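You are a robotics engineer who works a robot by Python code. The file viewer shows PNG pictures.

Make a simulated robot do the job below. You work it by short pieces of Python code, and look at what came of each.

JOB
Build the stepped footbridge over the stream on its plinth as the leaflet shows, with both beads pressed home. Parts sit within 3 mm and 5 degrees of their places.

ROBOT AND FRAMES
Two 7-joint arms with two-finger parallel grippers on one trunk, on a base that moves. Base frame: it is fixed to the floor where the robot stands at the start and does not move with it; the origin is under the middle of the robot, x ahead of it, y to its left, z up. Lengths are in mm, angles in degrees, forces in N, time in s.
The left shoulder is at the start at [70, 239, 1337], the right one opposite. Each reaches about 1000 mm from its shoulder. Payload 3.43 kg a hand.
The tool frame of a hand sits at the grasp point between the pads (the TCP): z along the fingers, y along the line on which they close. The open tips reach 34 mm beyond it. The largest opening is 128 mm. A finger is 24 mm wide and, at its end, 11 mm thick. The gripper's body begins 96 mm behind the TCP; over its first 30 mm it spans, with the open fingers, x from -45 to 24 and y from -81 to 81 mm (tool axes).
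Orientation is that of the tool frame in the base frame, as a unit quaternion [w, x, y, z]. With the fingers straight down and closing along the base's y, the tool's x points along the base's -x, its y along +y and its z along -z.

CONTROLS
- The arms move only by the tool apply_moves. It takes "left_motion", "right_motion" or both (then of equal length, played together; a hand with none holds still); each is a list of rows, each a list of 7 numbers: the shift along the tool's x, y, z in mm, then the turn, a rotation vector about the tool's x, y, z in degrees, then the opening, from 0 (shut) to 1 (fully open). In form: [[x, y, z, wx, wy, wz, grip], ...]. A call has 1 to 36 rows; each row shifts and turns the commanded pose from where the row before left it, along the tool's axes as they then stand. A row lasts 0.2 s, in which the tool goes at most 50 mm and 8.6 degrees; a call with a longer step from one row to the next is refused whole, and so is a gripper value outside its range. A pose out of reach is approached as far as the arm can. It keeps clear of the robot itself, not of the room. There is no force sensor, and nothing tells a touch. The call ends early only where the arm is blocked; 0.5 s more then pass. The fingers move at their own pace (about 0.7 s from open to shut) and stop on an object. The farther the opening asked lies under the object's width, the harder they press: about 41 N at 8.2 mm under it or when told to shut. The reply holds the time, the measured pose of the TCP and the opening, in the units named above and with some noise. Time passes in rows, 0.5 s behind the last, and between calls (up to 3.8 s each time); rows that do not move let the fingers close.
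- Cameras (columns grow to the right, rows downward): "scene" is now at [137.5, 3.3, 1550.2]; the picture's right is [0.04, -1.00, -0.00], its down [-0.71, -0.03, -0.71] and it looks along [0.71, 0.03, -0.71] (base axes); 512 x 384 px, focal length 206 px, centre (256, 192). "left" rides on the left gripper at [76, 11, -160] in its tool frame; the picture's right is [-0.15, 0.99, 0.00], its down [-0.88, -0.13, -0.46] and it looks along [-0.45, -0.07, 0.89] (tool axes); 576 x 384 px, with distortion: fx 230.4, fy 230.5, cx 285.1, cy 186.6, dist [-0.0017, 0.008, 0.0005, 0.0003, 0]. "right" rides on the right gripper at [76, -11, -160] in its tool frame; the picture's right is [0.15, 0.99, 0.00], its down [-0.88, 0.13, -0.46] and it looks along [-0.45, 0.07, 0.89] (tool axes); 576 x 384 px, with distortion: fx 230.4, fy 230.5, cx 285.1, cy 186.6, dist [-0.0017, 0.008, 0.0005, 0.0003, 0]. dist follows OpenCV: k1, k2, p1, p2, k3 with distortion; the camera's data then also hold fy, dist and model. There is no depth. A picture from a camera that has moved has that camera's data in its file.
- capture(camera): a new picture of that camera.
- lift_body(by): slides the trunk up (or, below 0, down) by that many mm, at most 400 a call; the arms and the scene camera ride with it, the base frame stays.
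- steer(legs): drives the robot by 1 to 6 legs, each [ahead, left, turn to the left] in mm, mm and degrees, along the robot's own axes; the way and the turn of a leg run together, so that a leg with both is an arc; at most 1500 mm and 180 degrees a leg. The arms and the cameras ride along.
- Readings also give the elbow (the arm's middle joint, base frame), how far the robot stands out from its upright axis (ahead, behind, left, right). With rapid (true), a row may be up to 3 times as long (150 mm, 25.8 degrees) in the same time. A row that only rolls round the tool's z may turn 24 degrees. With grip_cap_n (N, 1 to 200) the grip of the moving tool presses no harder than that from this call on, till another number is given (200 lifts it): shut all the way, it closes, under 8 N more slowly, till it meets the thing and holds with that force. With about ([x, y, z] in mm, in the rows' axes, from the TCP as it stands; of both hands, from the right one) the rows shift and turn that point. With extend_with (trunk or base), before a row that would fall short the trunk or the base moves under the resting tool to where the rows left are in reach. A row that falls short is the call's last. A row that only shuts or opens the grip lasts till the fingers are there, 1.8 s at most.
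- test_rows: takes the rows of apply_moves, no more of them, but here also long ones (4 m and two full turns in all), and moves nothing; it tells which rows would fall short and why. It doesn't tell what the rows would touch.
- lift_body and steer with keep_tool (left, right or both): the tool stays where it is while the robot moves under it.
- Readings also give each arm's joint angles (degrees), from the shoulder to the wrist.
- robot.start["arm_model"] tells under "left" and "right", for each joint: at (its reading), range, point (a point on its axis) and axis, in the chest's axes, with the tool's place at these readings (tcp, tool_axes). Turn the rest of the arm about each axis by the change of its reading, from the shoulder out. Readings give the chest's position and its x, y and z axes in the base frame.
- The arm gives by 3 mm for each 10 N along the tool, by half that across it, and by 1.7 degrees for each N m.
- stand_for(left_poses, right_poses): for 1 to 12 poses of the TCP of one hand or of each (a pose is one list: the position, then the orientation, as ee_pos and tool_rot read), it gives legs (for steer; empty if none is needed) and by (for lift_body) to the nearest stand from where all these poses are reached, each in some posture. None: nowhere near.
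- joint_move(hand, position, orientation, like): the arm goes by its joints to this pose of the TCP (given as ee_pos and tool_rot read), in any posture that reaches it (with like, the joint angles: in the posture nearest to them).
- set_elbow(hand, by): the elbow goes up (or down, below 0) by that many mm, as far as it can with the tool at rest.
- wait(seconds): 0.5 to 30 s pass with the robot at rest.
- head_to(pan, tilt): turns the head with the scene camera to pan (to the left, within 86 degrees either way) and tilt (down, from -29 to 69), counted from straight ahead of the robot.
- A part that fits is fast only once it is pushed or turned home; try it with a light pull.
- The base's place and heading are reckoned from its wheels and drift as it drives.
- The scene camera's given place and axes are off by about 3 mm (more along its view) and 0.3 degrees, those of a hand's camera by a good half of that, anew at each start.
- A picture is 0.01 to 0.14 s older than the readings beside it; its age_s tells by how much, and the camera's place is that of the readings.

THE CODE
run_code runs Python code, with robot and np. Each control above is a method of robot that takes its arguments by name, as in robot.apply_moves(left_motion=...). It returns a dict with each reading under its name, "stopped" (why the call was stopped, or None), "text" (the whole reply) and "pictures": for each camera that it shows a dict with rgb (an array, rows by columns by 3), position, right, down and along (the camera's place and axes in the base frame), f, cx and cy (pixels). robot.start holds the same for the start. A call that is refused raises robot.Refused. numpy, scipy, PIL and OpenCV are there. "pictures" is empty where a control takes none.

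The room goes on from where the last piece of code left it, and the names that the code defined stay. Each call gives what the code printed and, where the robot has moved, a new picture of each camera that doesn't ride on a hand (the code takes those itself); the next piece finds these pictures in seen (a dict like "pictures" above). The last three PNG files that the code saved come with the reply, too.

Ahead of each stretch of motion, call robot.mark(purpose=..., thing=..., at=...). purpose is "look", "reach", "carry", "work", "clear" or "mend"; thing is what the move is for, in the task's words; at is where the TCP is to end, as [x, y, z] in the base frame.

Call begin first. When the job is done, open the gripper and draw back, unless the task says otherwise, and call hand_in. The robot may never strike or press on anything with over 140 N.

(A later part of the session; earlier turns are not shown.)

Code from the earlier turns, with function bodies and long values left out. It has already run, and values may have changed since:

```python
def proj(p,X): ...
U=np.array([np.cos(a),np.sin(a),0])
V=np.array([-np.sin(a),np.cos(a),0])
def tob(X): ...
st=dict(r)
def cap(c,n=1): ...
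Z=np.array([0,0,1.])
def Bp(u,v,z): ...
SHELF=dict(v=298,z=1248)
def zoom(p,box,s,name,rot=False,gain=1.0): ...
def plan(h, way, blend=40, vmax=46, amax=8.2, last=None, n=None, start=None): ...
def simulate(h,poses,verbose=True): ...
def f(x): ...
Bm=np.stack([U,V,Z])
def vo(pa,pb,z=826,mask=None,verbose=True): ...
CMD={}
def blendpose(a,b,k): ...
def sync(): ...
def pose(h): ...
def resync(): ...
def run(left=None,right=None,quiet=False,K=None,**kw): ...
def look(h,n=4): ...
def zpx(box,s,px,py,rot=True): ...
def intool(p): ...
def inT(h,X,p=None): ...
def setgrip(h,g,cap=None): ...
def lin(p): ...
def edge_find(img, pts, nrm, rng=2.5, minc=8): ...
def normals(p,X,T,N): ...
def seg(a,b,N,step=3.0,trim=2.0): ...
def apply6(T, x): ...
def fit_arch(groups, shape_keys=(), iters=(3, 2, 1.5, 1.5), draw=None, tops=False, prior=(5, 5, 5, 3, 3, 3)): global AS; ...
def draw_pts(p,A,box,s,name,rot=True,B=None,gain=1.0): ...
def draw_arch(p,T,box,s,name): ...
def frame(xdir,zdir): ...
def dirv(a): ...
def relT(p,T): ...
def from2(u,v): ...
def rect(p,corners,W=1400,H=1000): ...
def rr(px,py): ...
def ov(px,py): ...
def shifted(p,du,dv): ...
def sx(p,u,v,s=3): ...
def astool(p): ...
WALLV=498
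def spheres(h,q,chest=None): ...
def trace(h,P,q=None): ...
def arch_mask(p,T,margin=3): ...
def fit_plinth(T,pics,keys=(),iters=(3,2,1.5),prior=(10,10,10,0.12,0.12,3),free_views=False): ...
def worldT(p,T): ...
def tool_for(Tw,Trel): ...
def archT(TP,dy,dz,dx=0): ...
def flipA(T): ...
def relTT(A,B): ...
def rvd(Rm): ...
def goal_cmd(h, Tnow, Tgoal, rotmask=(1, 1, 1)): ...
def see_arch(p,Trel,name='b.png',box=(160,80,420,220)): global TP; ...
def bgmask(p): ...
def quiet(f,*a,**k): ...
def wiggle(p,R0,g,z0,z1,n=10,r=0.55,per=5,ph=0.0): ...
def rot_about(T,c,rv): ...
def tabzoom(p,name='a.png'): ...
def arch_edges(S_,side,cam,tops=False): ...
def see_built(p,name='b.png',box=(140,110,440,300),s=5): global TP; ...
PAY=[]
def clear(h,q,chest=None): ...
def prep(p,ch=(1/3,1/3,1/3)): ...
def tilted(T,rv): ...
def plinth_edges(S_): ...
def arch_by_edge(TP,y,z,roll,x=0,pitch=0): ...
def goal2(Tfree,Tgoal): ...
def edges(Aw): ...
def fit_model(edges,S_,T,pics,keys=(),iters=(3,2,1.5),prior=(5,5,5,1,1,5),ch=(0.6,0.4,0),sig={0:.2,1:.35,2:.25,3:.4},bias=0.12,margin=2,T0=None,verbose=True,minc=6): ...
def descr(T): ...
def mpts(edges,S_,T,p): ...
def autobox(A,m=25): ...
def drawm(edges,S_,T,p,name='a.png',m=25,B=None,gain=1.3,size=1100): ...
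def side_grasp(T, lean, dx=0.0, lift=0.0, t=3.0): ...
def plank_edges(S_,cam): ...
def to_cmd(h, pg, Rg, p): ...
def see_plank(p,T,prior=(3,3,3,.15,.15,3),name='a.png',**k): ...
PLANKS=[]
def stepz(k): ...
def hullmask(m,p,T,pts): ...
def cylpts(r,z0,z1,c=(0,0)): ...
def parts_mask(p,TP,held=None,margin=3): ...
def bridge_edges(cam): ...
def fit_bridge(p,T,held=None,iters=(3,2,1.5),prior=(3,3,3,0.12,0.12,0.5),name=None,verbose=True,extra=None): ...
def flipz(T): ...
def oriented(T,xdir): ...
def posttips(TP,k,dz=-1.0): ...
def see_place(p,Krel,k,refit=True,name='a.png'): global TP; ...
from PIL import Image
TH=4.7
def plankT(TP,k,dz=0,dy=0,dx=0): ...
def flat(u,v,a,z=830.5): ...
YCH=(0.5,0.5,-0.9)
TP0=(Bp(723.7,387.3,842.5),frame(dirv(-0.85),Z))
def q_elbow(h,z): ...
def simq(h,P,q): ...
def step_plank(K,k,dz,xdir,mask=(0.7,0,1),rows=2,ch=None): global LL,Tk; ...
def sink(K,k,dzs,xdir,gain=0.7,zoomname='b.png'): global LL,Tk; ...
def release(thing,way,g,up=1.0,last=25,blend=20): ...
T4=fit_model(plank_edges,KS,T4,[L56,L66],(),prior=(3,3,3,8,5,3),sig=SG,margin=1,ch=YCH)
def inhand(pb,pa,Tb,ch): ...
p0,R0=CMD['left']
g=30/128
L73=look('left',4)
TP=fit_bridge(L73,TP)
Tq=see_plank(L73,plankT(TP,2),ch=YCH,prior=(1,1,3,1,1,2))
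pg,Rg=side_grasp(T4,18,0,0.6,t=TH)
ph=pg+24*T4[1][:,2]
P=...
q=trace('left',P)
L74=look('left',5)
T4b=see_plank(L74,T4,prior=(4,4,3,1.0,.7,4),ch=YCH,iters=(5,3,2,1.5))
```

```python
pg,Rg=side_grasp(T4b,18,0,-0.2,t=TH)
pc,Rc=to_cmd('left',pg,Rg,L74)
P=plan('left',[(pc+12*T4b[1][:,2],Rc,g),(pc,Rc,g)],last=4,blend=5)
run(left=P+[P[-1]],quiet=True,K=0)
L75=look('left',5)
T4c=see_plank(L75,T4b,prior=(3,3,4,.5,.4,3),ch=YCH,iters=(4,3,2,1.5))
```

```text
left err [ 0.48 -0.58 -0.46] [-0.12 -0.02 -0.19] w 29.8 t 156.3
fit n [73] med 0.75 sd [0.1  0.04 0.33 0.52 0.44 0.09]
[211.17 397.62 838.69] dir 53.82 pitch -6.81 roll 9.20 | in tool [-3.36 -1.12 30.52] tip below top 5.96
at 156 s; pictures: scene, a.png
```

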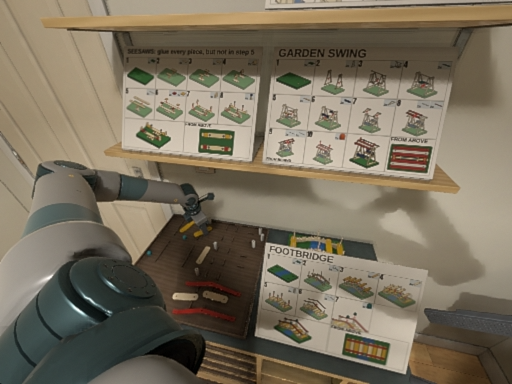

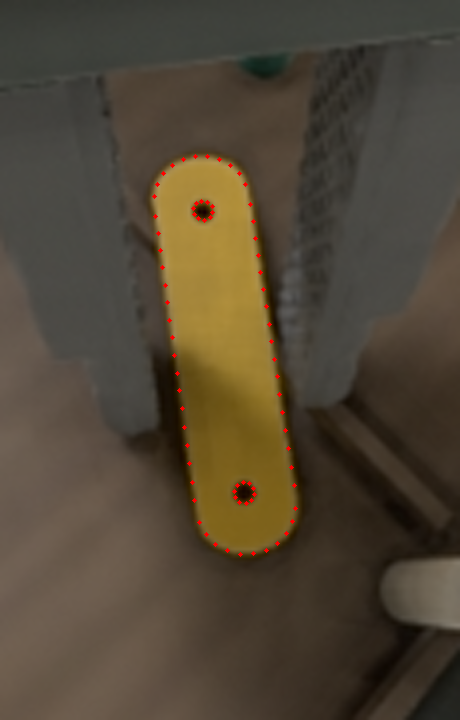

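```python
setgrip('left',0.1,cap=25)
L76=look('left',4)
K4=inhand(L75,L76,T4c,YCH)
assert 19<st['left_width']<23
pt,Rt_=tool_for(oriented(plankT(TP0,-2,dz=15),V),K4); print(tob(pt))
p0,R0=CMD['left']
ph=pt+0; ph=ph+(949-tob(ph)[2])*Z
way=[(p0+32*Z+3*U-4*V,R0,None),(Bp(290,360,922),R0,None),(Bp(480,365,940),Rt_,None),(ph-90*U,Rt_,None),(ph-2*U,Rt_,None),(pt,Rt_,None)]
P=plan('left',way,blend=20,last=7)
q=trace('left',P); simq('left',[(pt-15*Z,Rt_,.1)],q)
for p,R,_ in P: print(tob(p+R@K4[0]).round(),end=' ')
```

```text
left err [ 0.67 -0.07 -0.91] [-0.21 -0.03 -0.17] w 20.9 t 157.2
fit n [51] med 0.91 sd [0.08 0.06 0.35 0.2  0.23 0.11]
K [-3.5  0.1 31.1] moved [-0.1  1.2  0.6] [ 0.2  0.1 -0.7]
[675.3 381.6 920.9]
0 [216. 390. 888.] [  33.   87.  -65.   94. -108.   48.    7.]  [  66.   85. 1298.] {'shelf': (31, 'fore')}
1 [242. 379. 908.] [  34.   88.  -64.  100. -110.   52.   13.]  [  64.   84. 1305.] {'shelf': (24, 'fore')}
2 [283. 364. 920.] [  35.   87.  -63.  106. -114.   57.   20.]  [  68.   88. 1299.] {'shelf': (26, 'fore')}
3 [325. 361. 925.] [  37.   83.  -61.  109. -118.   62.   31.]  [  80.  101. 1281.] {'shelf': (28, 'fore')}
4 [366. 362. 929.] [  39.   79.  -60.  110. -120.   67.   43.]  [  96.  115. 1260.] {'shelf': (29, 'fore')}
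5 [407. 363. 933.] [  40.   74.  -59.  111. -123.   72.   54.]  [ 117.  131. 1237.] {'shelf': (32, 'fore')}
6 [448. 364. 937.] [  42.   69.  -58.  112. -126.   77.   64.]  [ 143.  147. 1215.] {'shelf': (37, 'fore')}
7 [491. 367. 941.] [  44.   64.  -57.  111. -128.   82.   72.]  [ 175.  164. 1193.] {'shelf': (40, 'fore')}
8 [535. 374. 945.] [  47.   58.  -58.  108. -129.   86.   73.]  [ 214.  181. 1176.] {'shelf': (38, 'wrist')}
9 [579. 380. 948.] [  50.   52.  -59.  105. -130.   89.   74.]  [ 255.  197. 1165.] {'shelf': (35, 'wrist')}
10 [624. 382. 949.] [  53.   46.  -60.  102. -131.   91.   75.]  [ 296.  208. 1155.] {'shelf': (34, 'wrist')}
11 [657. 382. 949.] [  54.   42.  -61.   99. -132.   92.   76.]  [ 328.  214. 1150.] {'shelf': (34, 'wrist')}
12 [673. 382. 939.] [  54.   40.  -62.   97. -134.   92.   76.]  [ 344.  214. 1144.] {'shelf': (44, 'wrist')}
13 [675. 382. 928.] [  54.   39.  -62.   96. -134.   91.   76.]  [ 346.  212. 1140.] {'shelf': (55, 'wrist')}
14 [675. 382. 921.] [  53.   39.  -62.   95. -135.   90.   76.]  [ 347.  211. 1137.] {}
[  52.   39.  -63.   94. -136.   89.   76.] [ 348.  208. 1131.] {'shelf': (77, 'wrist', 0), 'leaf': (56, 'fore', 0), 'wall': (61, 'cam', 0), 'glue': (127, 'body', 0), 'bench': (118, 'body', 0), 'pay-leaf': (123, 'load', 0)}
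[214. 395. 857.] [240. 384. 878.] [280. 369. 889.] [323. 366. 894.] [365. 367. 898.] [407. 369. 902.] [448. 370. 906.] [492. 373. 910.] [536. 380. 914.] [579. 386. 918.] [624. 388. 918.] [657. 388. 918.] [673. 388. 908.] [675. 388. 897.] [676. 388. 890.]
at 157 s; pictures: scene, c.png
```

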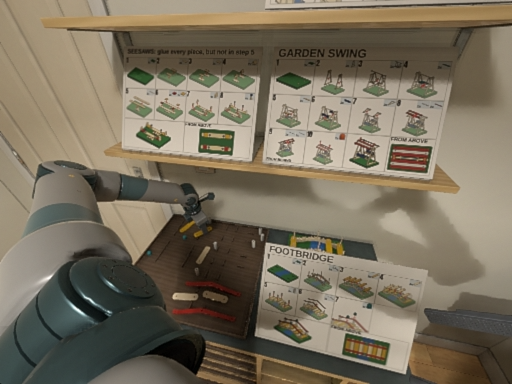

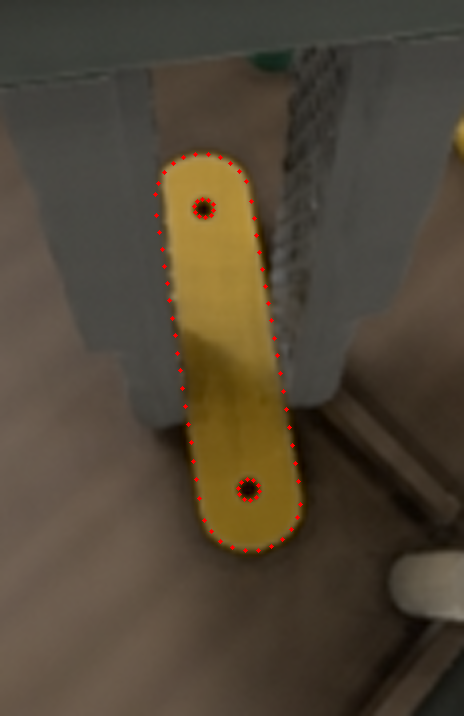

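```python
ph=ph+3*Z
way=[(p0+32*Z+3*U-4*V,R0,None),(Bp(290,360,922),R0,None),(Bp(480,365,942),Rt_,None),(ph-90*U,Rt_,None),(ph-2*U,Rt_,None),(pt,Rt_,None)]
P=plan('left',way,blend=20,last=6)
robot.mark(purpose='carry',thing='fourth yellow plank',at=list(map(float,pt-15*Z)))
run(left=P+[P[-1]])
L77=look('left',5)
TP=TP0
Tk=see_place(L77,K4,-2)
```

```text
left err [ 1.69 -2.64 -2.31] [ 0.09  0.05 -0.48] w 20.9 t 161.1
left tcp [676.3 380.  919.5] tips [676.8 390.3 887.1] w 20.9 q [  54.   40.  -64.   96. -135.   89.   77.] elbow [ 345.  214. 1142.] {'shelf': (65, 'wrist'), 'leaf': (61, 'fore'), 'wall': (66, 'cam'), 'glue': (130, 'body'), 'bench': (131, 'body'), 'pay-leaf': (121, 'load')}
bridge n [62 18 20 30] med 0.45 [724.12 388.19 842.63] dir -0.89 pitch 0.14 roll -0.06 sd [0.07 0.03 0.11 0.03]
in hand [-0.06  0.11  0.06] [-0.03 -0.    0.09] | holes off the tips [ 1.26 -3.6   4.52] [ 1.85 -3.55  4.69]
at 161 s; pictures: scene, a.png
```

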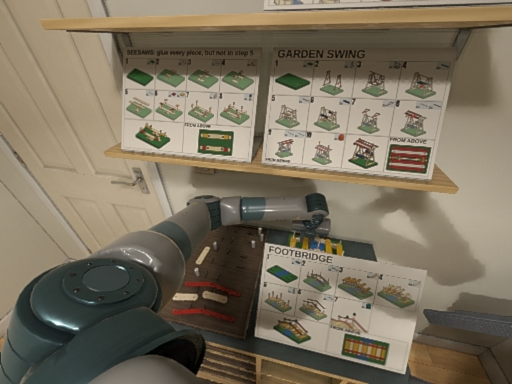

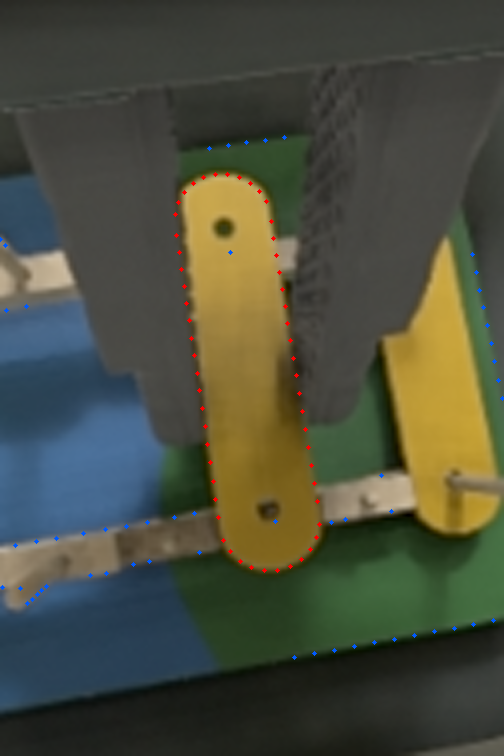

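```python
L78=step_plank(K4,-2,9.2,V,rows=3)
```

```text
left err [ 0.69 -0.25 -0.15] [ 0.02 -0.01 -0.2 ] w 20.9 t 162.0
bridge n [56 17 24 28] med 0.35 [724.16 389.08 842.38] dir -0.87 pitch 0.18 roll -0.12 sd [0.08 0.04 0.12 0.03]
in hand [-0.07  0.11  0.06] [-0.02 -0.    0.08] | holes off the tips [-0.02 -0.15  2.21] [ 0.02 -0.1   2.31]
at 162 s; pictures: scene, a.png
```

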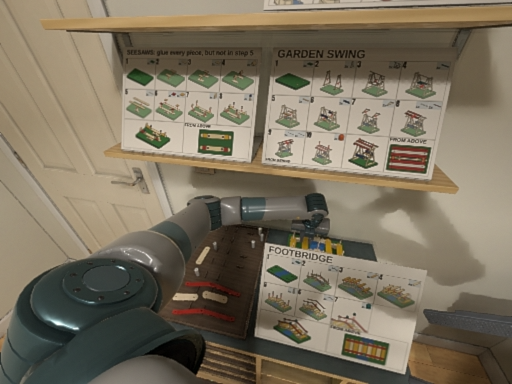

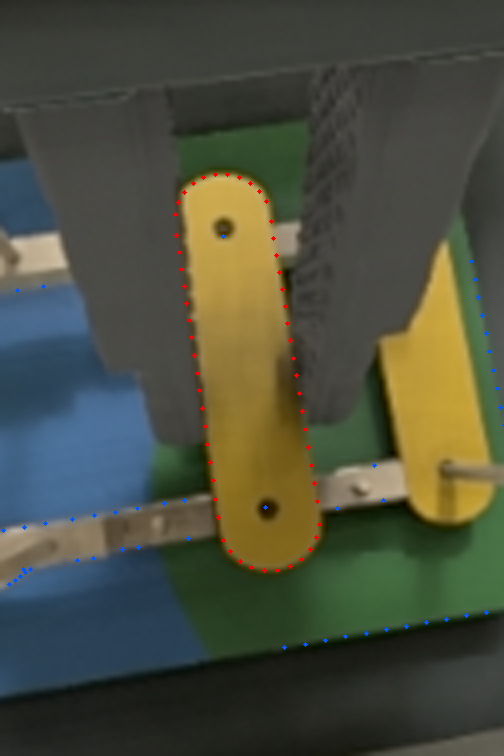

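```python
L79=sink(K4,-2,[8.5,7,5.5,3.5,1.5,0.2,0.2],V,gain=0.5)
```

```text
left err [0.52 0.39 0.72] [ 0.09  0.06 -0.19] w 20.9 t 163.6
bridge n [44 15 21 31] med 0.52 [724.37 389.14 842.58] dir -0.88 pitch 0.26 roll -0.55 sd [0.08 0.05 0.17 0.03]
in hand [-0.1   0.13  0.04] [-0.01  0.12  0.07] | holes off the tips [-0.39  0.31 -7.44] [-0.4   0.36 -6.66]
at 164 s; pictures: scene, a.png, b.png
```

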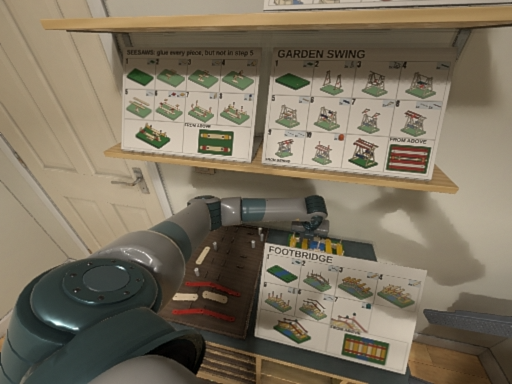

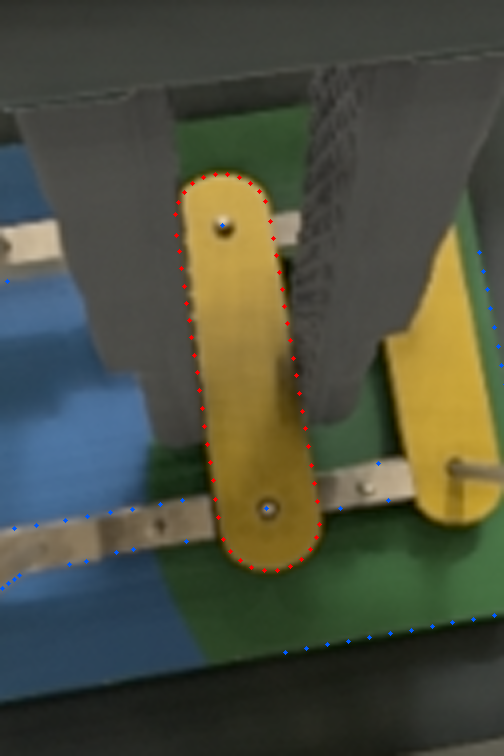

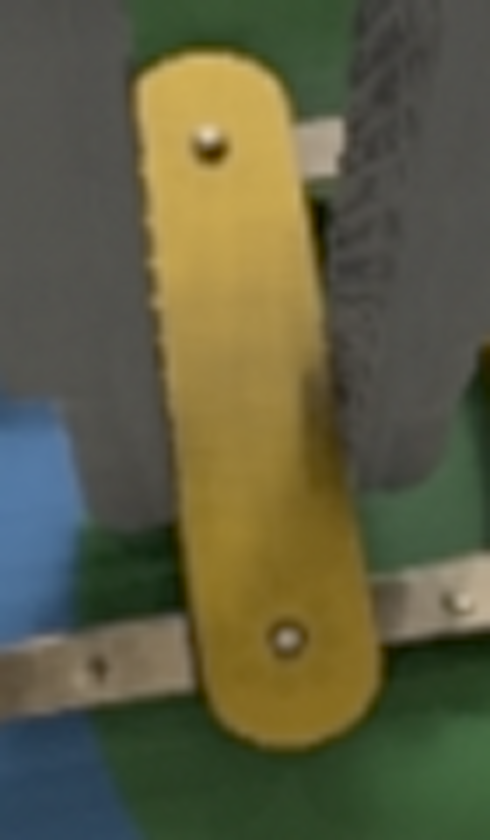

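```python
p0,R0=CMD['left']; g=30/128
P=release('fourth yellow plank',[(p0+36*Z,R0,g),(Bp(655,383,950),R0,g)],g,up=0)
for p,R,_ in P: print(tob(p))
run(left=P,quiet=True)
PLANKS.append(-2); PAY[:]=[]
L80=look('left',4)
TP=fit_bridge(L80,TP)
Tq=see_plank(L80,plankT(TP,-2),ch=YCH,prior=(1,1,3,1,1,2))
print(relTT(plankT(TP,-2),Tq)[0])
Image.fromarray(L80['rgb']).resize((1152,768),Image.LANCZOS).save('b.png')
T3=flat(119.3,420.8,67.5)
pg,Rg=side_grasp(T3,22,0,0.4,t=TH); print(tob(pg),Bm@Rg[:,2])
ph=pg+26*Z
P=plan('left',[(Bp(590,378,948),R0,g),(Bp(460,350,928),R0,g),(Bp(290,355,916),Rg,g),(ph+8*Z-8*V+25*U,Rg,g),(ph,Rg,g)],blend=40)
q=trace('left',P); simq('left',[(pg,Rg,g)],q)
```

```text
left 4 rows; end q [  56.   43.  -64.   99. -131.   91.   77.] elbow [ 324.  217. 1161.] {'shelf': (32, 'wrist', 3), 'leaf': (61, 'fore', 0), 'wall': (60, 'cam', 0), 'glue': (129, 'body', 0), 'bench': (120, 'body', 0), 'pay-leaf': (124, 'load', 0)}
[674.9 383.7 906.1]
[674.9 383.7 906.1]
[674.9 383.7 919. ]
[668.5 383.5 942.1]
[655. 383. 950.]
left err [0.   0.06 0.75] [ 0.03 -0.03 -0.22] w 29.7 t 165.3
bridge n [59 20 23 29] med 0.38 [724.17 388.08 843.55] dir -0.92 pitch 0.07 roll -0.01 sd [0.09 0.04 0.14 0.03]
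fit n [45] med 0.75 sd [0.16 0.06 0.96 1.01 0.94 0.18]
[675.43 388.81 876.81] dir 89.12 pitch -0.13 roll 0.08 | in tool [-16.43  19.96  72.45] tip below top -37.85
[0.2 0.7 0.6]
[116.7 414.5 862.2] [ 0.1  0.3 -0.9]
0 [636. 382. 949.] [  55.   45.  -63.  101. -131.   90.   77.]  [ 305.  213. 1162.] {'shelf': (34, 'wrist')}
1 [601. 378. 948.] [  53.   50.  -62.  104. -130.   89.   76.]  [ 271.  204. 1168.] {'shelf': (36, 'wrist')}
2 [559. 371. 943.] [  50.   56.  -62.  108. -129.   86.   76.]  [ 231.  190. 1178.] {'shelf': (41, 'wrist')}
3 [518. 362. 937.] [  47.   61.  -62.  111. -129.   83.   75.]  [ 194.  174. 1190.] {'shelf': (44, 'fore')}
4 [476. 354. 931.] [  44.   67.  -62.  113. -128.   78.   74.]  [ 158.  156. 1208.] {'shelf': (46, 'fore')}
5 [434. 351. 926.] [  41.   73.  -62.  114. -128.   71.   70.]  [ 124.  135. 1232.] {'shelf': (46, 'fore')}
6 [391. 352. 923.] [  39.   79.  -63.  114. -126.   62.   63.]  [  95.  114. 1261.] {'shelf': (45, 'fore')}
7 [349. 353. 920.] [  36.   85.  -65.  113. -124.   52.   55.]  [  74.   94. 1290.] {'shelf': (46, 'fore')}
8 [306. 356. 917.] [  34.   90.  -67.  110. -120.   43.   45.]  [  59.   77. 1316.] {'shelf': (45, 'fore')}
9 [265. 364. 913.] [  33.   92.  -69.  105. -114.   36.   35.]  [  52.   67. 1331.] {'shelf': (43, 'fore')}
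10 [224. 378. 907.] [  32.   93.  -70.   99. -105.   31.   24.]  [  50.   64. 1336.] {'shelf': (38, 'fore')}
11 [184. 392. 902.] [ 31.  93. -71.  92. -93.  29.  10.]  [  49.   63. 1336.] {'shelf': (35, 'fore')}
12 [149. 404. 896.] [ 31.  93. -72.  85. -81.  28.  -3.]  [  50.   65. 1332.] {'shelf': (32, 'fore'), 'wall': (59, 'cam')}
13 [129. 411. 892.] [ 31.  92. -73.  81. -74.  28. -11.]  [  52.   67. 1327.] {'shelf': (32, 'fore'), 'wall': (52, 'cam')}
14 [117. 414. 888.] [ 31.  91. -73.  78. -70.  28. -16.]  [  53.   69. 1323.] {'shelf': (32, 'fore'), 'wall': (49, 'cam')}
[ 30.  89. -74.  75. -68.  26. -18.] [  59.   76. 1306.] {'shelf': (47, 'fore', 0), 'leaf': (377, 'upper', 0), 'wall': (49, 'cam', 0), 'glue': (701, 'body', 0), 'bench': (69, 'body', 0)}
at 165 s; pictures: scene, a.png, b.png
```

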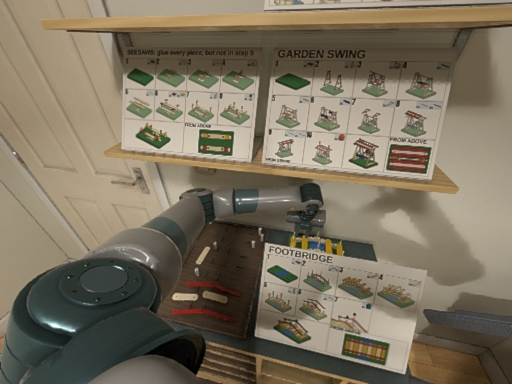

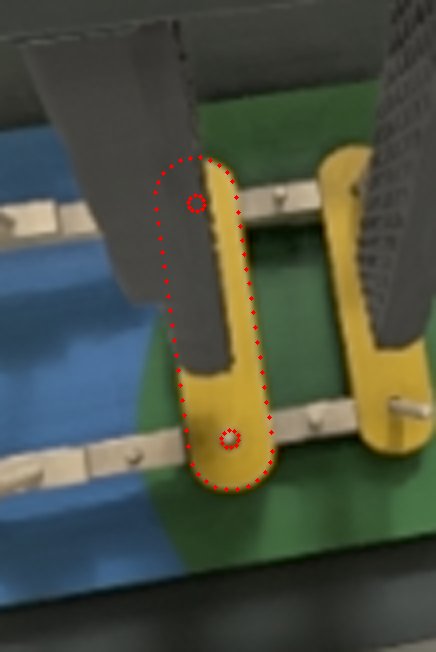

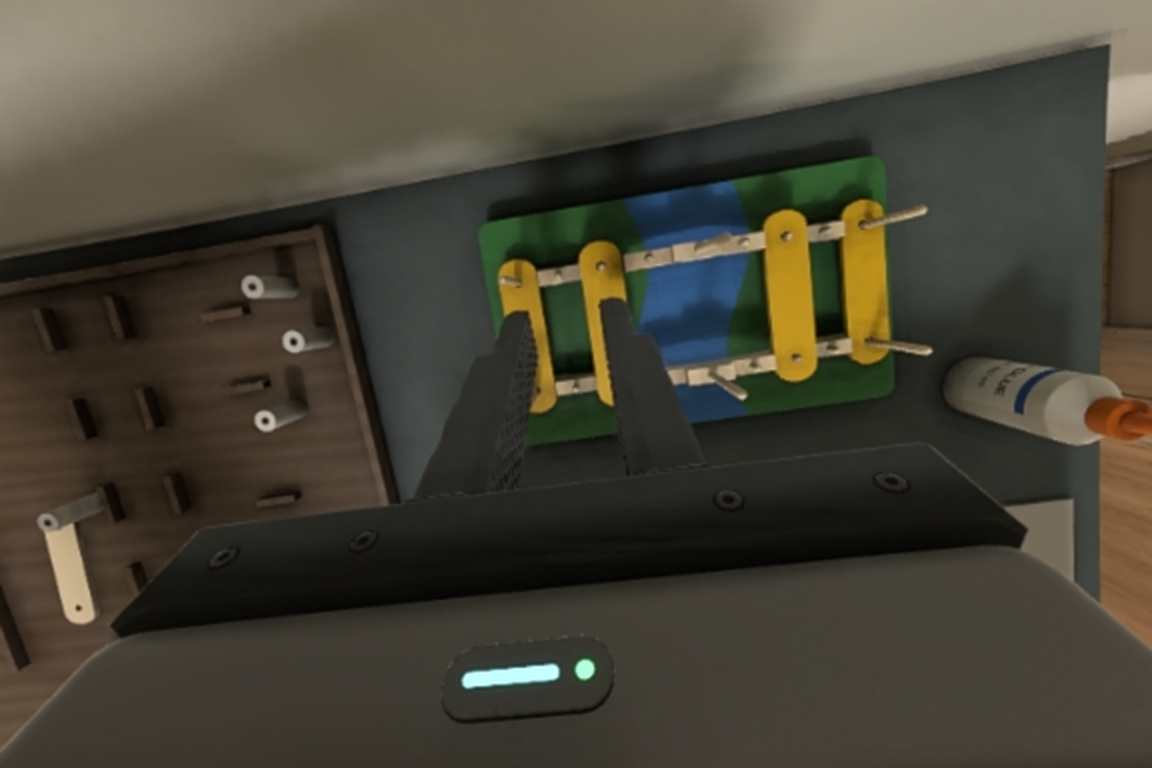

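```python
robot.mark(purpose='reach',thing='fifth yellow plank',at=list(map(float,pg)))
run(left=P+[P[-1]])
L81=look('left',5)
T3=see_plank(L81,T3,prior=(6,6,3,.15,.15,5),ch=YCH,iters=(6,3,2,1.5))
pg,Rg=side_grasp(T3,22,0,0.4,t=TH)
pc,Rc=to_cmd('left',pg,Rg,L81); print(tob(pc)-tob(CMD['left'][0]))
Image.fromarray(L81['rgb']).resize((1152,768),Image.LANCZOS).save('b.png')
```

```text
left err [ 0.44 -1.13 -0.25] [-0.19  0.06  0.09] w 29.7 t 168.8
left tcp [116.9 413.8 888.1] tips [121.8 425.5 856.5] w 29.7 q [ 25.  92. -67.  79. -71.  28. -15.] elbow [  56.   72. 1323.] {'shelf': (31, 'fore'), 'leaf': (381, 'upper'), 'wall': (48, 'cam'), 'glue': (699, 'body'), 'bench': (96, 'body')}
fit n [76] med 0.47 sd [0.09 0.04 0.38 0.15 0.15 0.08]
[118.64 421.91 830.05] dir 67.50 pitch 0.00 roll 0.00 | in tool [-13.62  -1.88  56.93] tip below top -21.9
[ -1.1   2.2 -26.2]
at 169 s; pictures: scene, a.png, b.png
```

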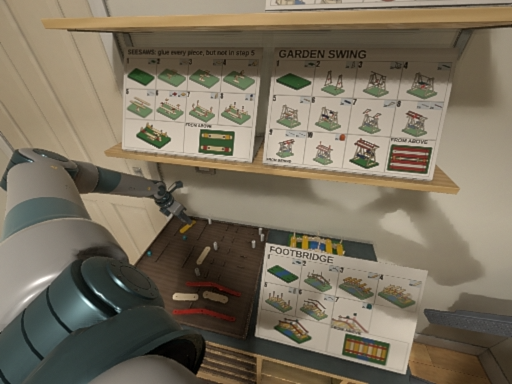

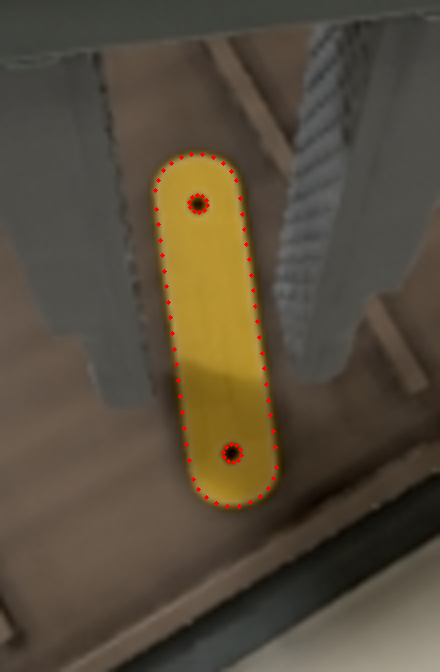

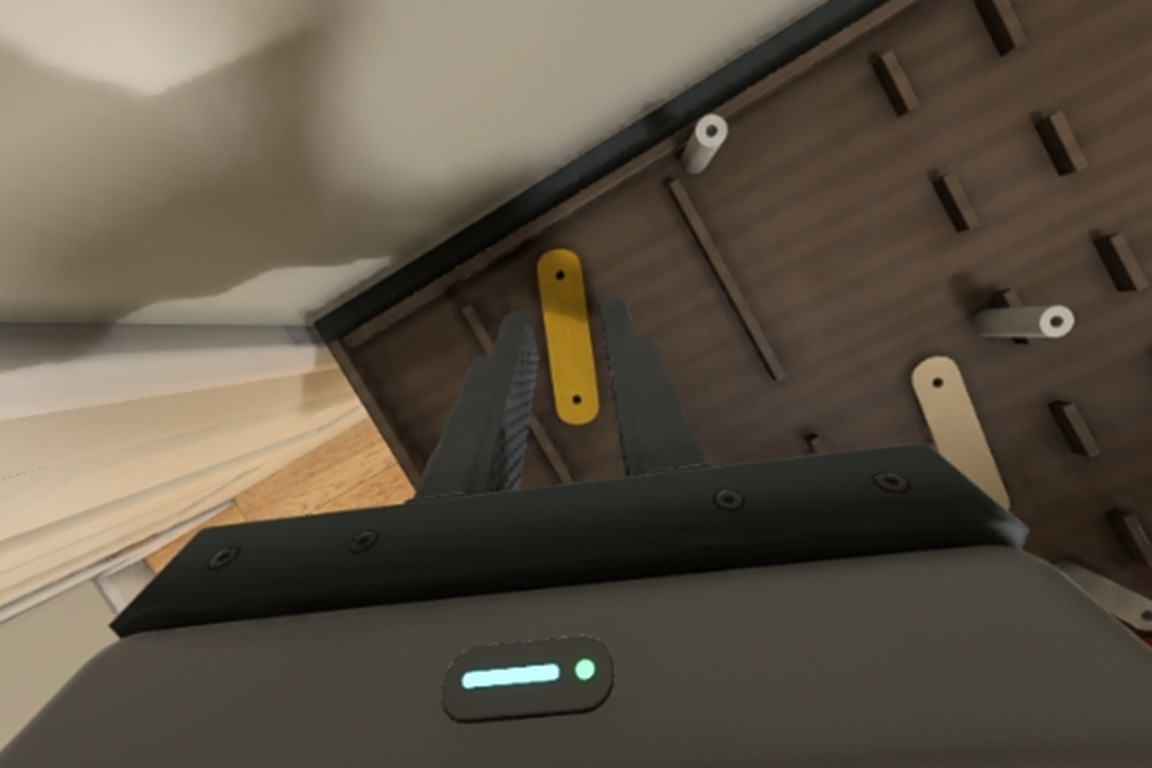

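```python
P=plan('left',[(pc+13*Z,Rc,g),(pc,Rc,g)],last=4,blend=5)
run(left=P+[P[-1]],quiet=True,K=0)
L82=look('left',5)
T3=see_plank(L82,T3,prior=(3,3,3,.15,.15,3),ch=YCH,iters=(4,3,2,1.5))
```

```text
left err [1.39 0.13 2.2 ] [-0.23  0.25  0.14] w 29.7 t 170.8
fit n [76] med 0.64 sd [0.07 0.04 0.29 0.15 0.15 0.08]
[120.79 421.68 831.92] dir 67.51 pitch 0.00 roll 0.01 | in tool [-5.93  1.27 32.24] tip below top 3.89
at 171 s; pictures: scene, a.png
```

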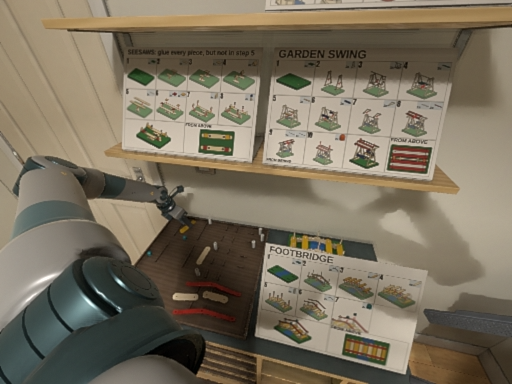

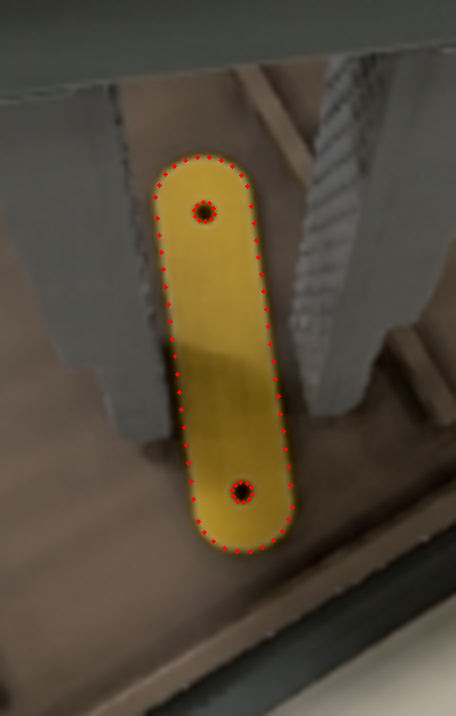

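```python
p0,R0=CMD['left']
pc=p0-0.6*Z+1.0*R0[:,1]
run(left=[(pc,R0,g),(pc,R0,0.1)],quiet=True,K=0,grip_cap_n=25)
L83=look('left',4)
K5=inhand(L82,L83,T3,YCH)
assert 19<st['left_width']<23
pt,Rt_=tool_for(oriented(plankT(TP0,0,dz=57),V),K5); print(tob(pt))
p0,R0=CMD['left']
way=[(p0+34*Z,R0,None),(Bp(220,370,915),R0,None),(Bp(460,355,940),Rt_,None),(pt-100*U+2*Z,Rt_,None),(pt,Rt_,None)]
P=plan('left',way,blend=30,last=7)
q=trace('left',P); simq('left',[(pt-z*Z,Rt_,.1) for z in(20,40,57)],q)
for p,R,_ in P: print(tob(p+R@K5[0]).round(),end=' ')
```

```text
left err [-0.68 -0.65  2.28] [0.22 0.24 0.15] w 20.7 t 171.9
fit n [51] med 0.91 sd [0.08 0.06 0.3  0.2  0.2  0.1 ]
K [-6.2  0.2 31.8] moved [-0.2 -1.1 -0.4] [-0.   0.   0.1]
[723.5 381.  980.1]
0 [117. 416. 880.] [ 25.  90. -67.  77. -71.  28. -16.]  [  53.   73. 1316.] {'shelf': (36, 'fore'), 'wall': (46, 'cam')}
1 [143. 404. 900.] [ 25.  93. -66.  85. -80.  28.  -4.]  [  49.   66. 1336.] {'shelf': (28, 'fore'), 'wall': (57, 'cam')}
2 [183. 386. 908.] [ 25.  94. -65.  93. -93.  28.  12.]  [  47.   63. 1344.] {'shelf': (31, 'fore')}
3 [223. 372. 915.] [  26.   94.  -64.  101. -106.   31.   27.]  [  47.   63. 1345.] {'shelf': (35, 'fore')}
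4 [267. 367. 920.] [  28.   92.  -62.  106. -116.   39.   41.]  [  52.   70. 1330.] {'shelf': (37, 'fore')}
5 [310. 364. 924.] [  30.   88.  -60.  110. -123.   47.   52.]  [  61.   83. 1306.] {'shelf': (39, 'fore')}
6 [354. 362. 929.] [  33.   83.  -59.  113. -127.   57.   61.]  [  76.   98. 1278.] {'shelf': (42, 'fore')}
7 [397. 359. 933.] [  35.   77.  -57.  115. -130.   66.   68.]  [  99.  117. 1248.] {'shelf': (45, 'fore')}
8 [441. 356. 938.] [  39.   71.  -57.  116. -132.   75.   74.]  [ 128.  137. 1218.] {'shelf': (48, 'fore')}
9 [484. 359. 946.] [  42.   65.  -57.  115. -133.   82.   77.]  [ 163.  157. 1195.] {'shelf': (42, 'wrist')}
10 [526. 365. 957.] [  46.   59.  -58.  113. -133.   87.   77.]  [ 200.  176. 1180.] {'shelf': (32, 'wrist')}
11 [568. 372. 968.] [  49.   54.  -58.  111. -134.   91.   78.]  [ 239.  193. 1170.] {'shelf': (21, 'wrist')}
12 [610. 378. 978.] [  53.   48.  -59.  107. -134.   94.   78.]  [ 280.  207. 1164.] {'shelf': (10, 'wrist')}
13 [653. 381. 981.] [  55.   43.  -60.  103. -135.   96.   78.]  [ 323.  217. 1159.] {'shelf': (7, 'wrist')}
14 [686. 381. 981.] [  57.   38.  -61.  100. -136.   97.   79.]  [ 355.  222. 1155.] {'shelf': (8, 'wrist')}
15 [706. 381. 980.] [  57.   36.  -62.   98. -137.   97.   79.]  [ 374.  223. 1154.] {'shelf': (8, 'wrist')}
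16 [717. 381. 980.] [  58.   34.  -62.   96. -137.   97.   79.]  [ 386.  224. 1153.] {'shelf': (8, 'wrist')}
17 [724. 381. 980.] [  58.   34.  -62.   95. -137.   97.   79.]  [ 392.  224. 1153.] {'shelf': (8, 'wrist')}
[  54.   33.  -64.   92. -141.   91.   79.] [ 392.  212. 1129.] {'shelf': (28, 'wrist', 0), 'leaf': (42, 'fore', 2), 'wall': (74, 'cam', 0), 'glue': (82, 'body', 2), 'bench': (130, 'body', 2), 'pay-leaf': (125, 'load', 2)}
[120. 421. 848.] [146. 410. 869.] [185. 392. 876.] [226. 378. 883.] [269. 373. 888.] [312. 370. 893.] [355. 368. 897.] [398. 365. 902.] [441. 362. 906.] [484. 365. 914.] [526. 372. 925.] [568. 378. 936.] [610. 385. 946.] [654. 387. 950.] [686. 387. 949.] [706. 387. 949.] [717. 387. 948.] [724. 387. 948.]
at 172 s; pictures: scene, c.png
```

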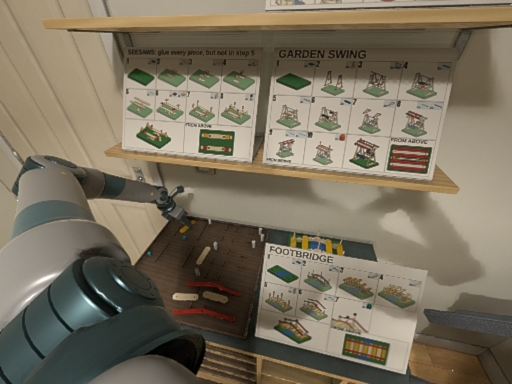

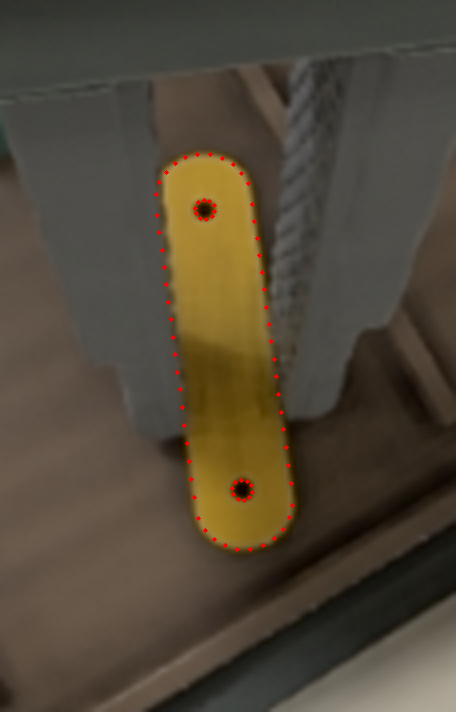

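```python
R1=cap('right',3); S1_=cap('scene',4)
Image.fromarray(R1['rgb']).resize((1152,768),Image.LANCZOS).save('a.png')
print(SHELF,WALLV,tob(S1_['position']),tob(R1['position']),Bm@R1['along'])
vz=[(SHELF['v'],SHELF['z'])]
A=proj(S1_,np.array([Bp(u,SHELF['v'],SHELF['z']) for u in range(0,1040,40)]))
draw_pts(S1_,A,(90,130,480,230),3,'b.png',rot=False)
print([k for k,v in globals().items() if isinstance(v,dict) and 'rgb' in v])
```

```text
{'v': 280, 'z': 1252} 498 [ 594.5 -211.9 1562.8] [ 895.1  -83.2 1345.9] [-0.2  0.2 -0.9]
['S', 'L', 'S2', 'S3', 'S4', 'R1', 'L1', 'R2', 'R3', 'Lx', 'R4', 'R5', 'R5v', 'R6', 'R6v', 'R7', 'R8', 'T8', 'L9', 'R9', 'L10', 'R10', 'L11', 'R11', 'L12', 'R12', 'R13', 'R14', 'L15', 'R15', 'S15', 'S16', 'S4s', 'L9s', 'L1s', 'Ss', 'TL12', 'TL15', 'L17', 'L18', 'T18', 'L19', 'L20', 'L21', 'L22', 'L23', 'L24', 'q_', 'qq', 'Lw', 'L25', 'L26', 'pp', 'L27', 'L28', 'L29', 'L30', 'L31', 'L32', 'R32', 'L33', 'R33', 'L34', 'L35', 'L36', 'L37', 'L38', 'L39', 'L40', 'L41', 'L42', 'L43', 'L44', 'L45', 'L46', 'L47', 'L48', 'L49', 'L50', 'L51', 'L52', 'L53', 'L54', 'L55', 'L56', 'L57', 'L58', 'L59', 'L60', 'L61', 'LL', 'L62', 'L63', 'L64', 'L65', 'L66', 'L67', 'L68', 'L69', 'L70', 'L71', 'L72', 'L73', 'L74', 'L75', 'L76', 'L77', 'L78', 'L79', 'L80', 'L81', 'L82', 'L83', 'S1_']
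at 172 s; pictures: a.png, b.png
```

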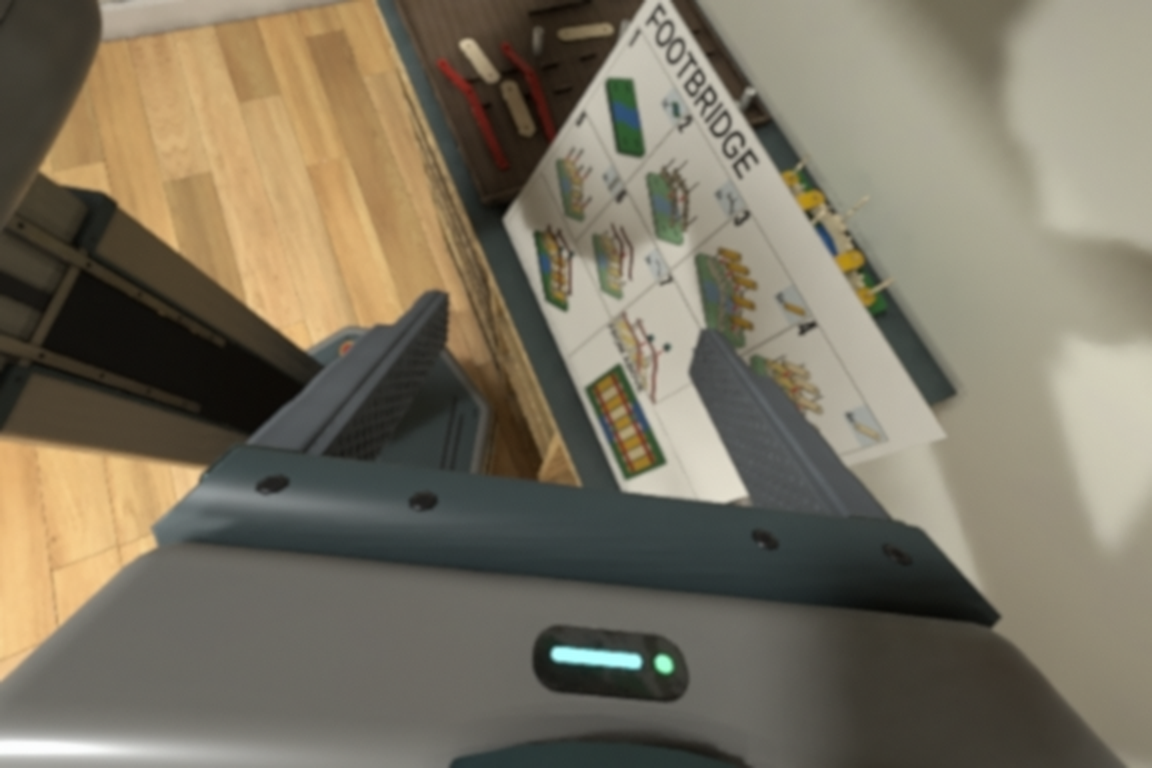

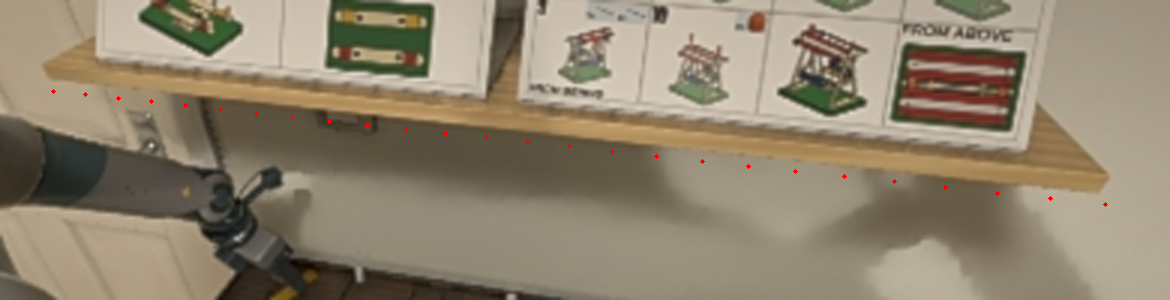

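```python
way=[(p0+34*Z,R0,None),(Bp(220,370,915),R0,None),(Bp(460,355,940),Rt_,None),(pt-70*U,Rt_,None),(pt,Rt_,None)]
P=plan('left',way,blend=30,last=7)
simulate('left',P)
robot.mark(purpose='carry',thing='fifth yellow plank',at=list(map(float,pt-57*Z)))
run(left=P+[P[-1]])
L84=look('left',5)
TP=TP0
Tk=see_place(L84,K5,0)
```

```text
left 18 rows; end q [  58.   34.  -62.   96. -137.   98.   79.] elbow [ 392.  224. 1154.] {'shelf': (6, 'wrist', 14), 'leaf': (70, 'fore', 17), 'wall': (46, 'cam', 0), 'glue': (115, 'body', 17), 'bench': (90, 'body', 0), 'pay-leaf': (114, 'load', 10)}
left err [0.93 0.31 0.15] [ 0.12 -0.06 -0.24] w 20.7 t 176.5
left tcp [724.1 381.1 980.1] tips [724.2 393.8 948.6] w 20.7 q [  59.   34.  -63.   96. -137.   97.   80.] elbow [ 391.  225. 1157.] {'shelf': (9, 'wrist'), 'leaf': (69, 'fore'), 'wall': (78, 'cam'), 'glue': (112, 'body'), 'bench': (187, 'body'), 'pay-leaf': (131, 'load')}
bridge n [55  8  8  6] med 0.3 [724.05 389.36 843.1 ] dir -0.86 pitch 0.05 roll 0.04 sd [0.11 0.06 0.2  0.04]
in hand [-0.27  0.08  0.13] [ 0.   -0.15 -0.01] | holes off the tips [ 0.7  -1.84  6.39] [ 0.95 -1.79  6.31]
at 177 s; pictures: scene, a.png
```

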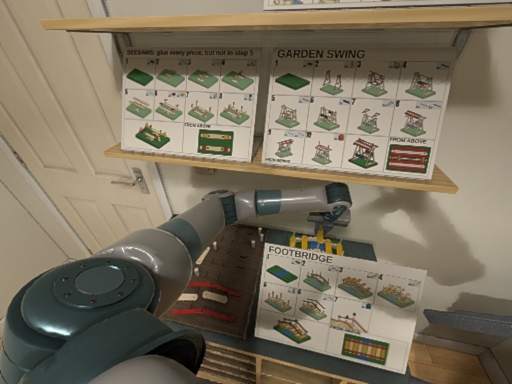

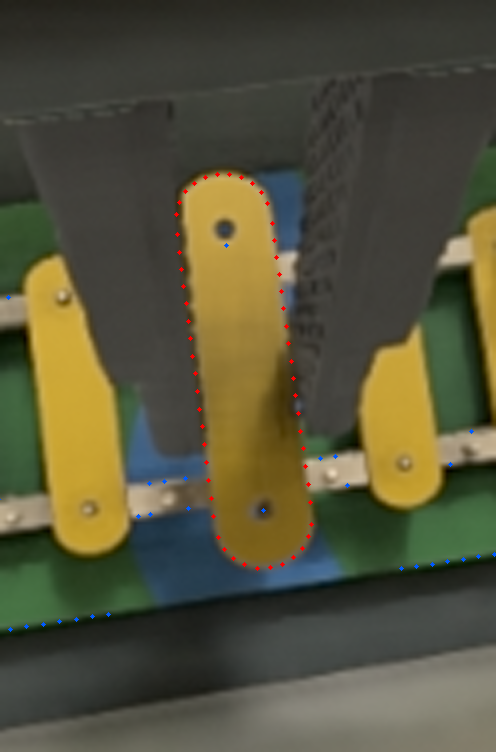

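```python
L85=step_plank(K5,0,50.8,V,rows=3)
zoom(L85,(250,105,320,225),7,'b.png',rot=True,gain=1.4)
```

```text
left err [ 0.09  1.76 -0.06] [-0.04  0.13  0.34] w 20.7 t 177.4
bridge n [58  7  7  7] med 0.36 [723.74 389.83 842.52] dir -0.70 pitch 0.01 roll 0.08 sd [0.1  0.06 0.19 0.04]
in hand [-0.38  0.01  0.47] [-0.04 -0.06  0.09] | holes off the tips [-0.17  1.18  0.92] [-0.36  1.23  0.86]
at 177 s; pictures: scene, a.png, b.png
```

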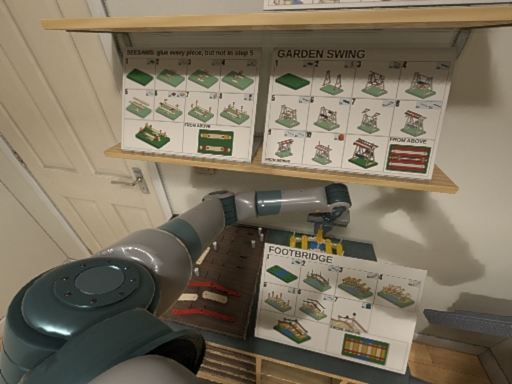

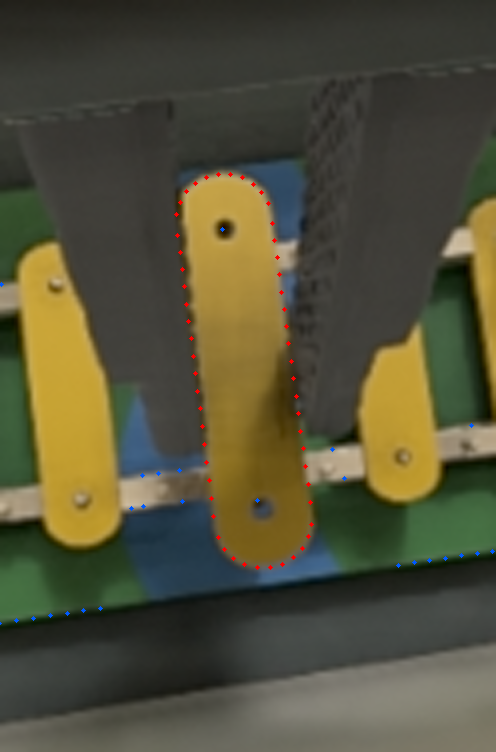

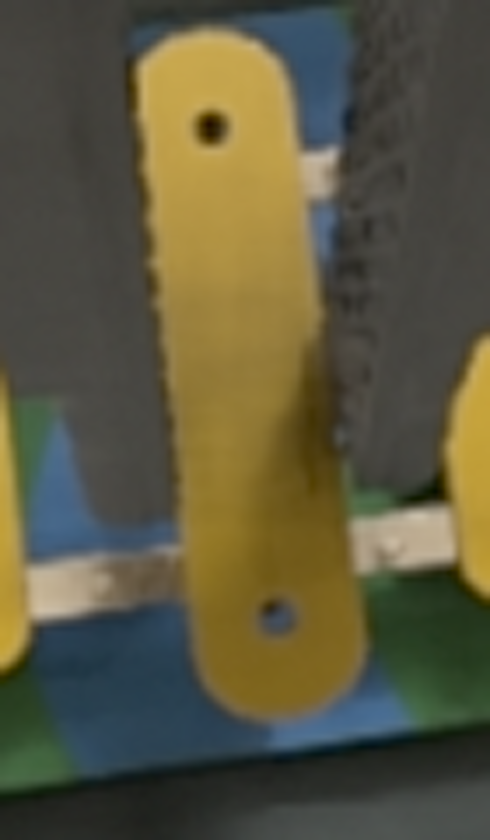

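```python
L86=sink(K5,0,[50.6,50.3,49,47.5,46],V,gain=0.85)
```

```text
left err [0.34 0.25 0.97] [0.01 0.14 0.34] w 20.7 t 178.7
bridge n [57  9  7  7] med 0.28 [724.28 389.62 842.79] dir -0.68 pitch 0.01 roll 0.17 sd [0.11 0.06 0.19 0.04]
in hand [-0.32  0.01  0.37] [ 0.03 -0.08 -0.07] | holes off the tips [-0.14 -0.96 -3.05] [-0.49 -0.91 -3.18]
at 179 s; pictures: scene, a.png, b.png
```

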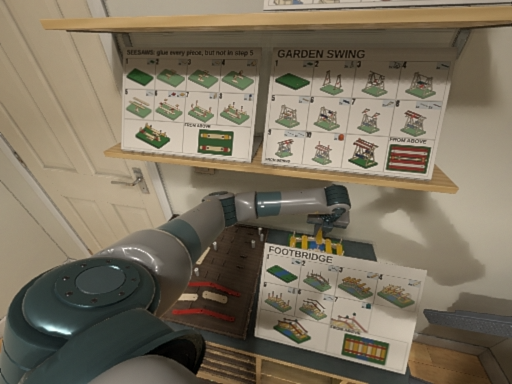

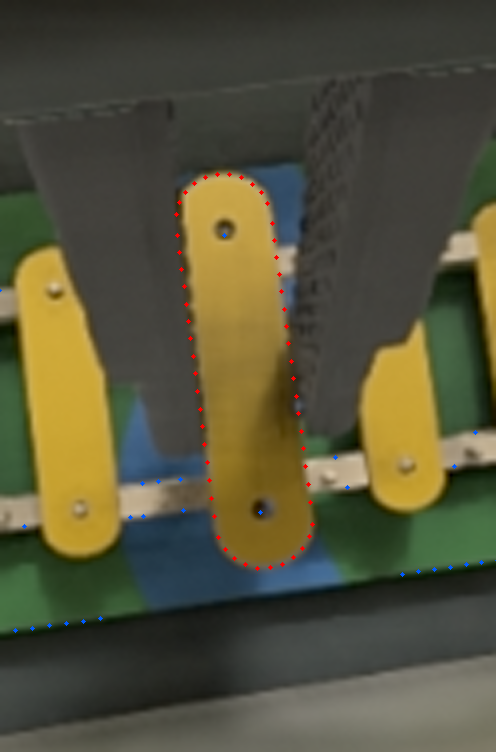

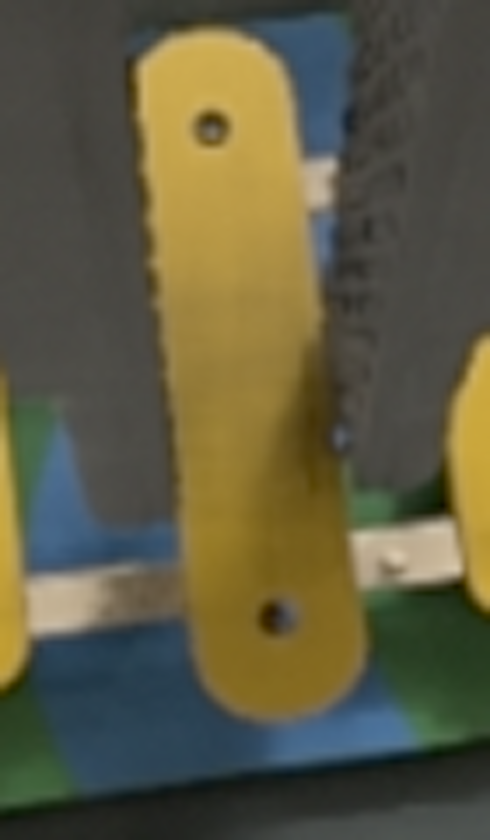

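```python
L87=sink(K5,0,[46,44,41],V,gain=0.45)
```

```text
left err [ 1.63 -0.23  0.42] [-0.03  0.12  0.34] w 20.7 t 179.7
bridge n [51  9  8  7] med 0.32 [725.58 389.07 842.35] dir -0.66 pitch -0.01 roll 0.11 sd [0.11 0.06 0.19 0.04]
in hand [-0.36  0.06  0.39] [-0.   -0.03  0.01] | holes off the tips [-0.04 -0.61 -9.12] [-0.29 -0.56 -9.17]
at 180 s; pictures: scene, a.png, b.png
```

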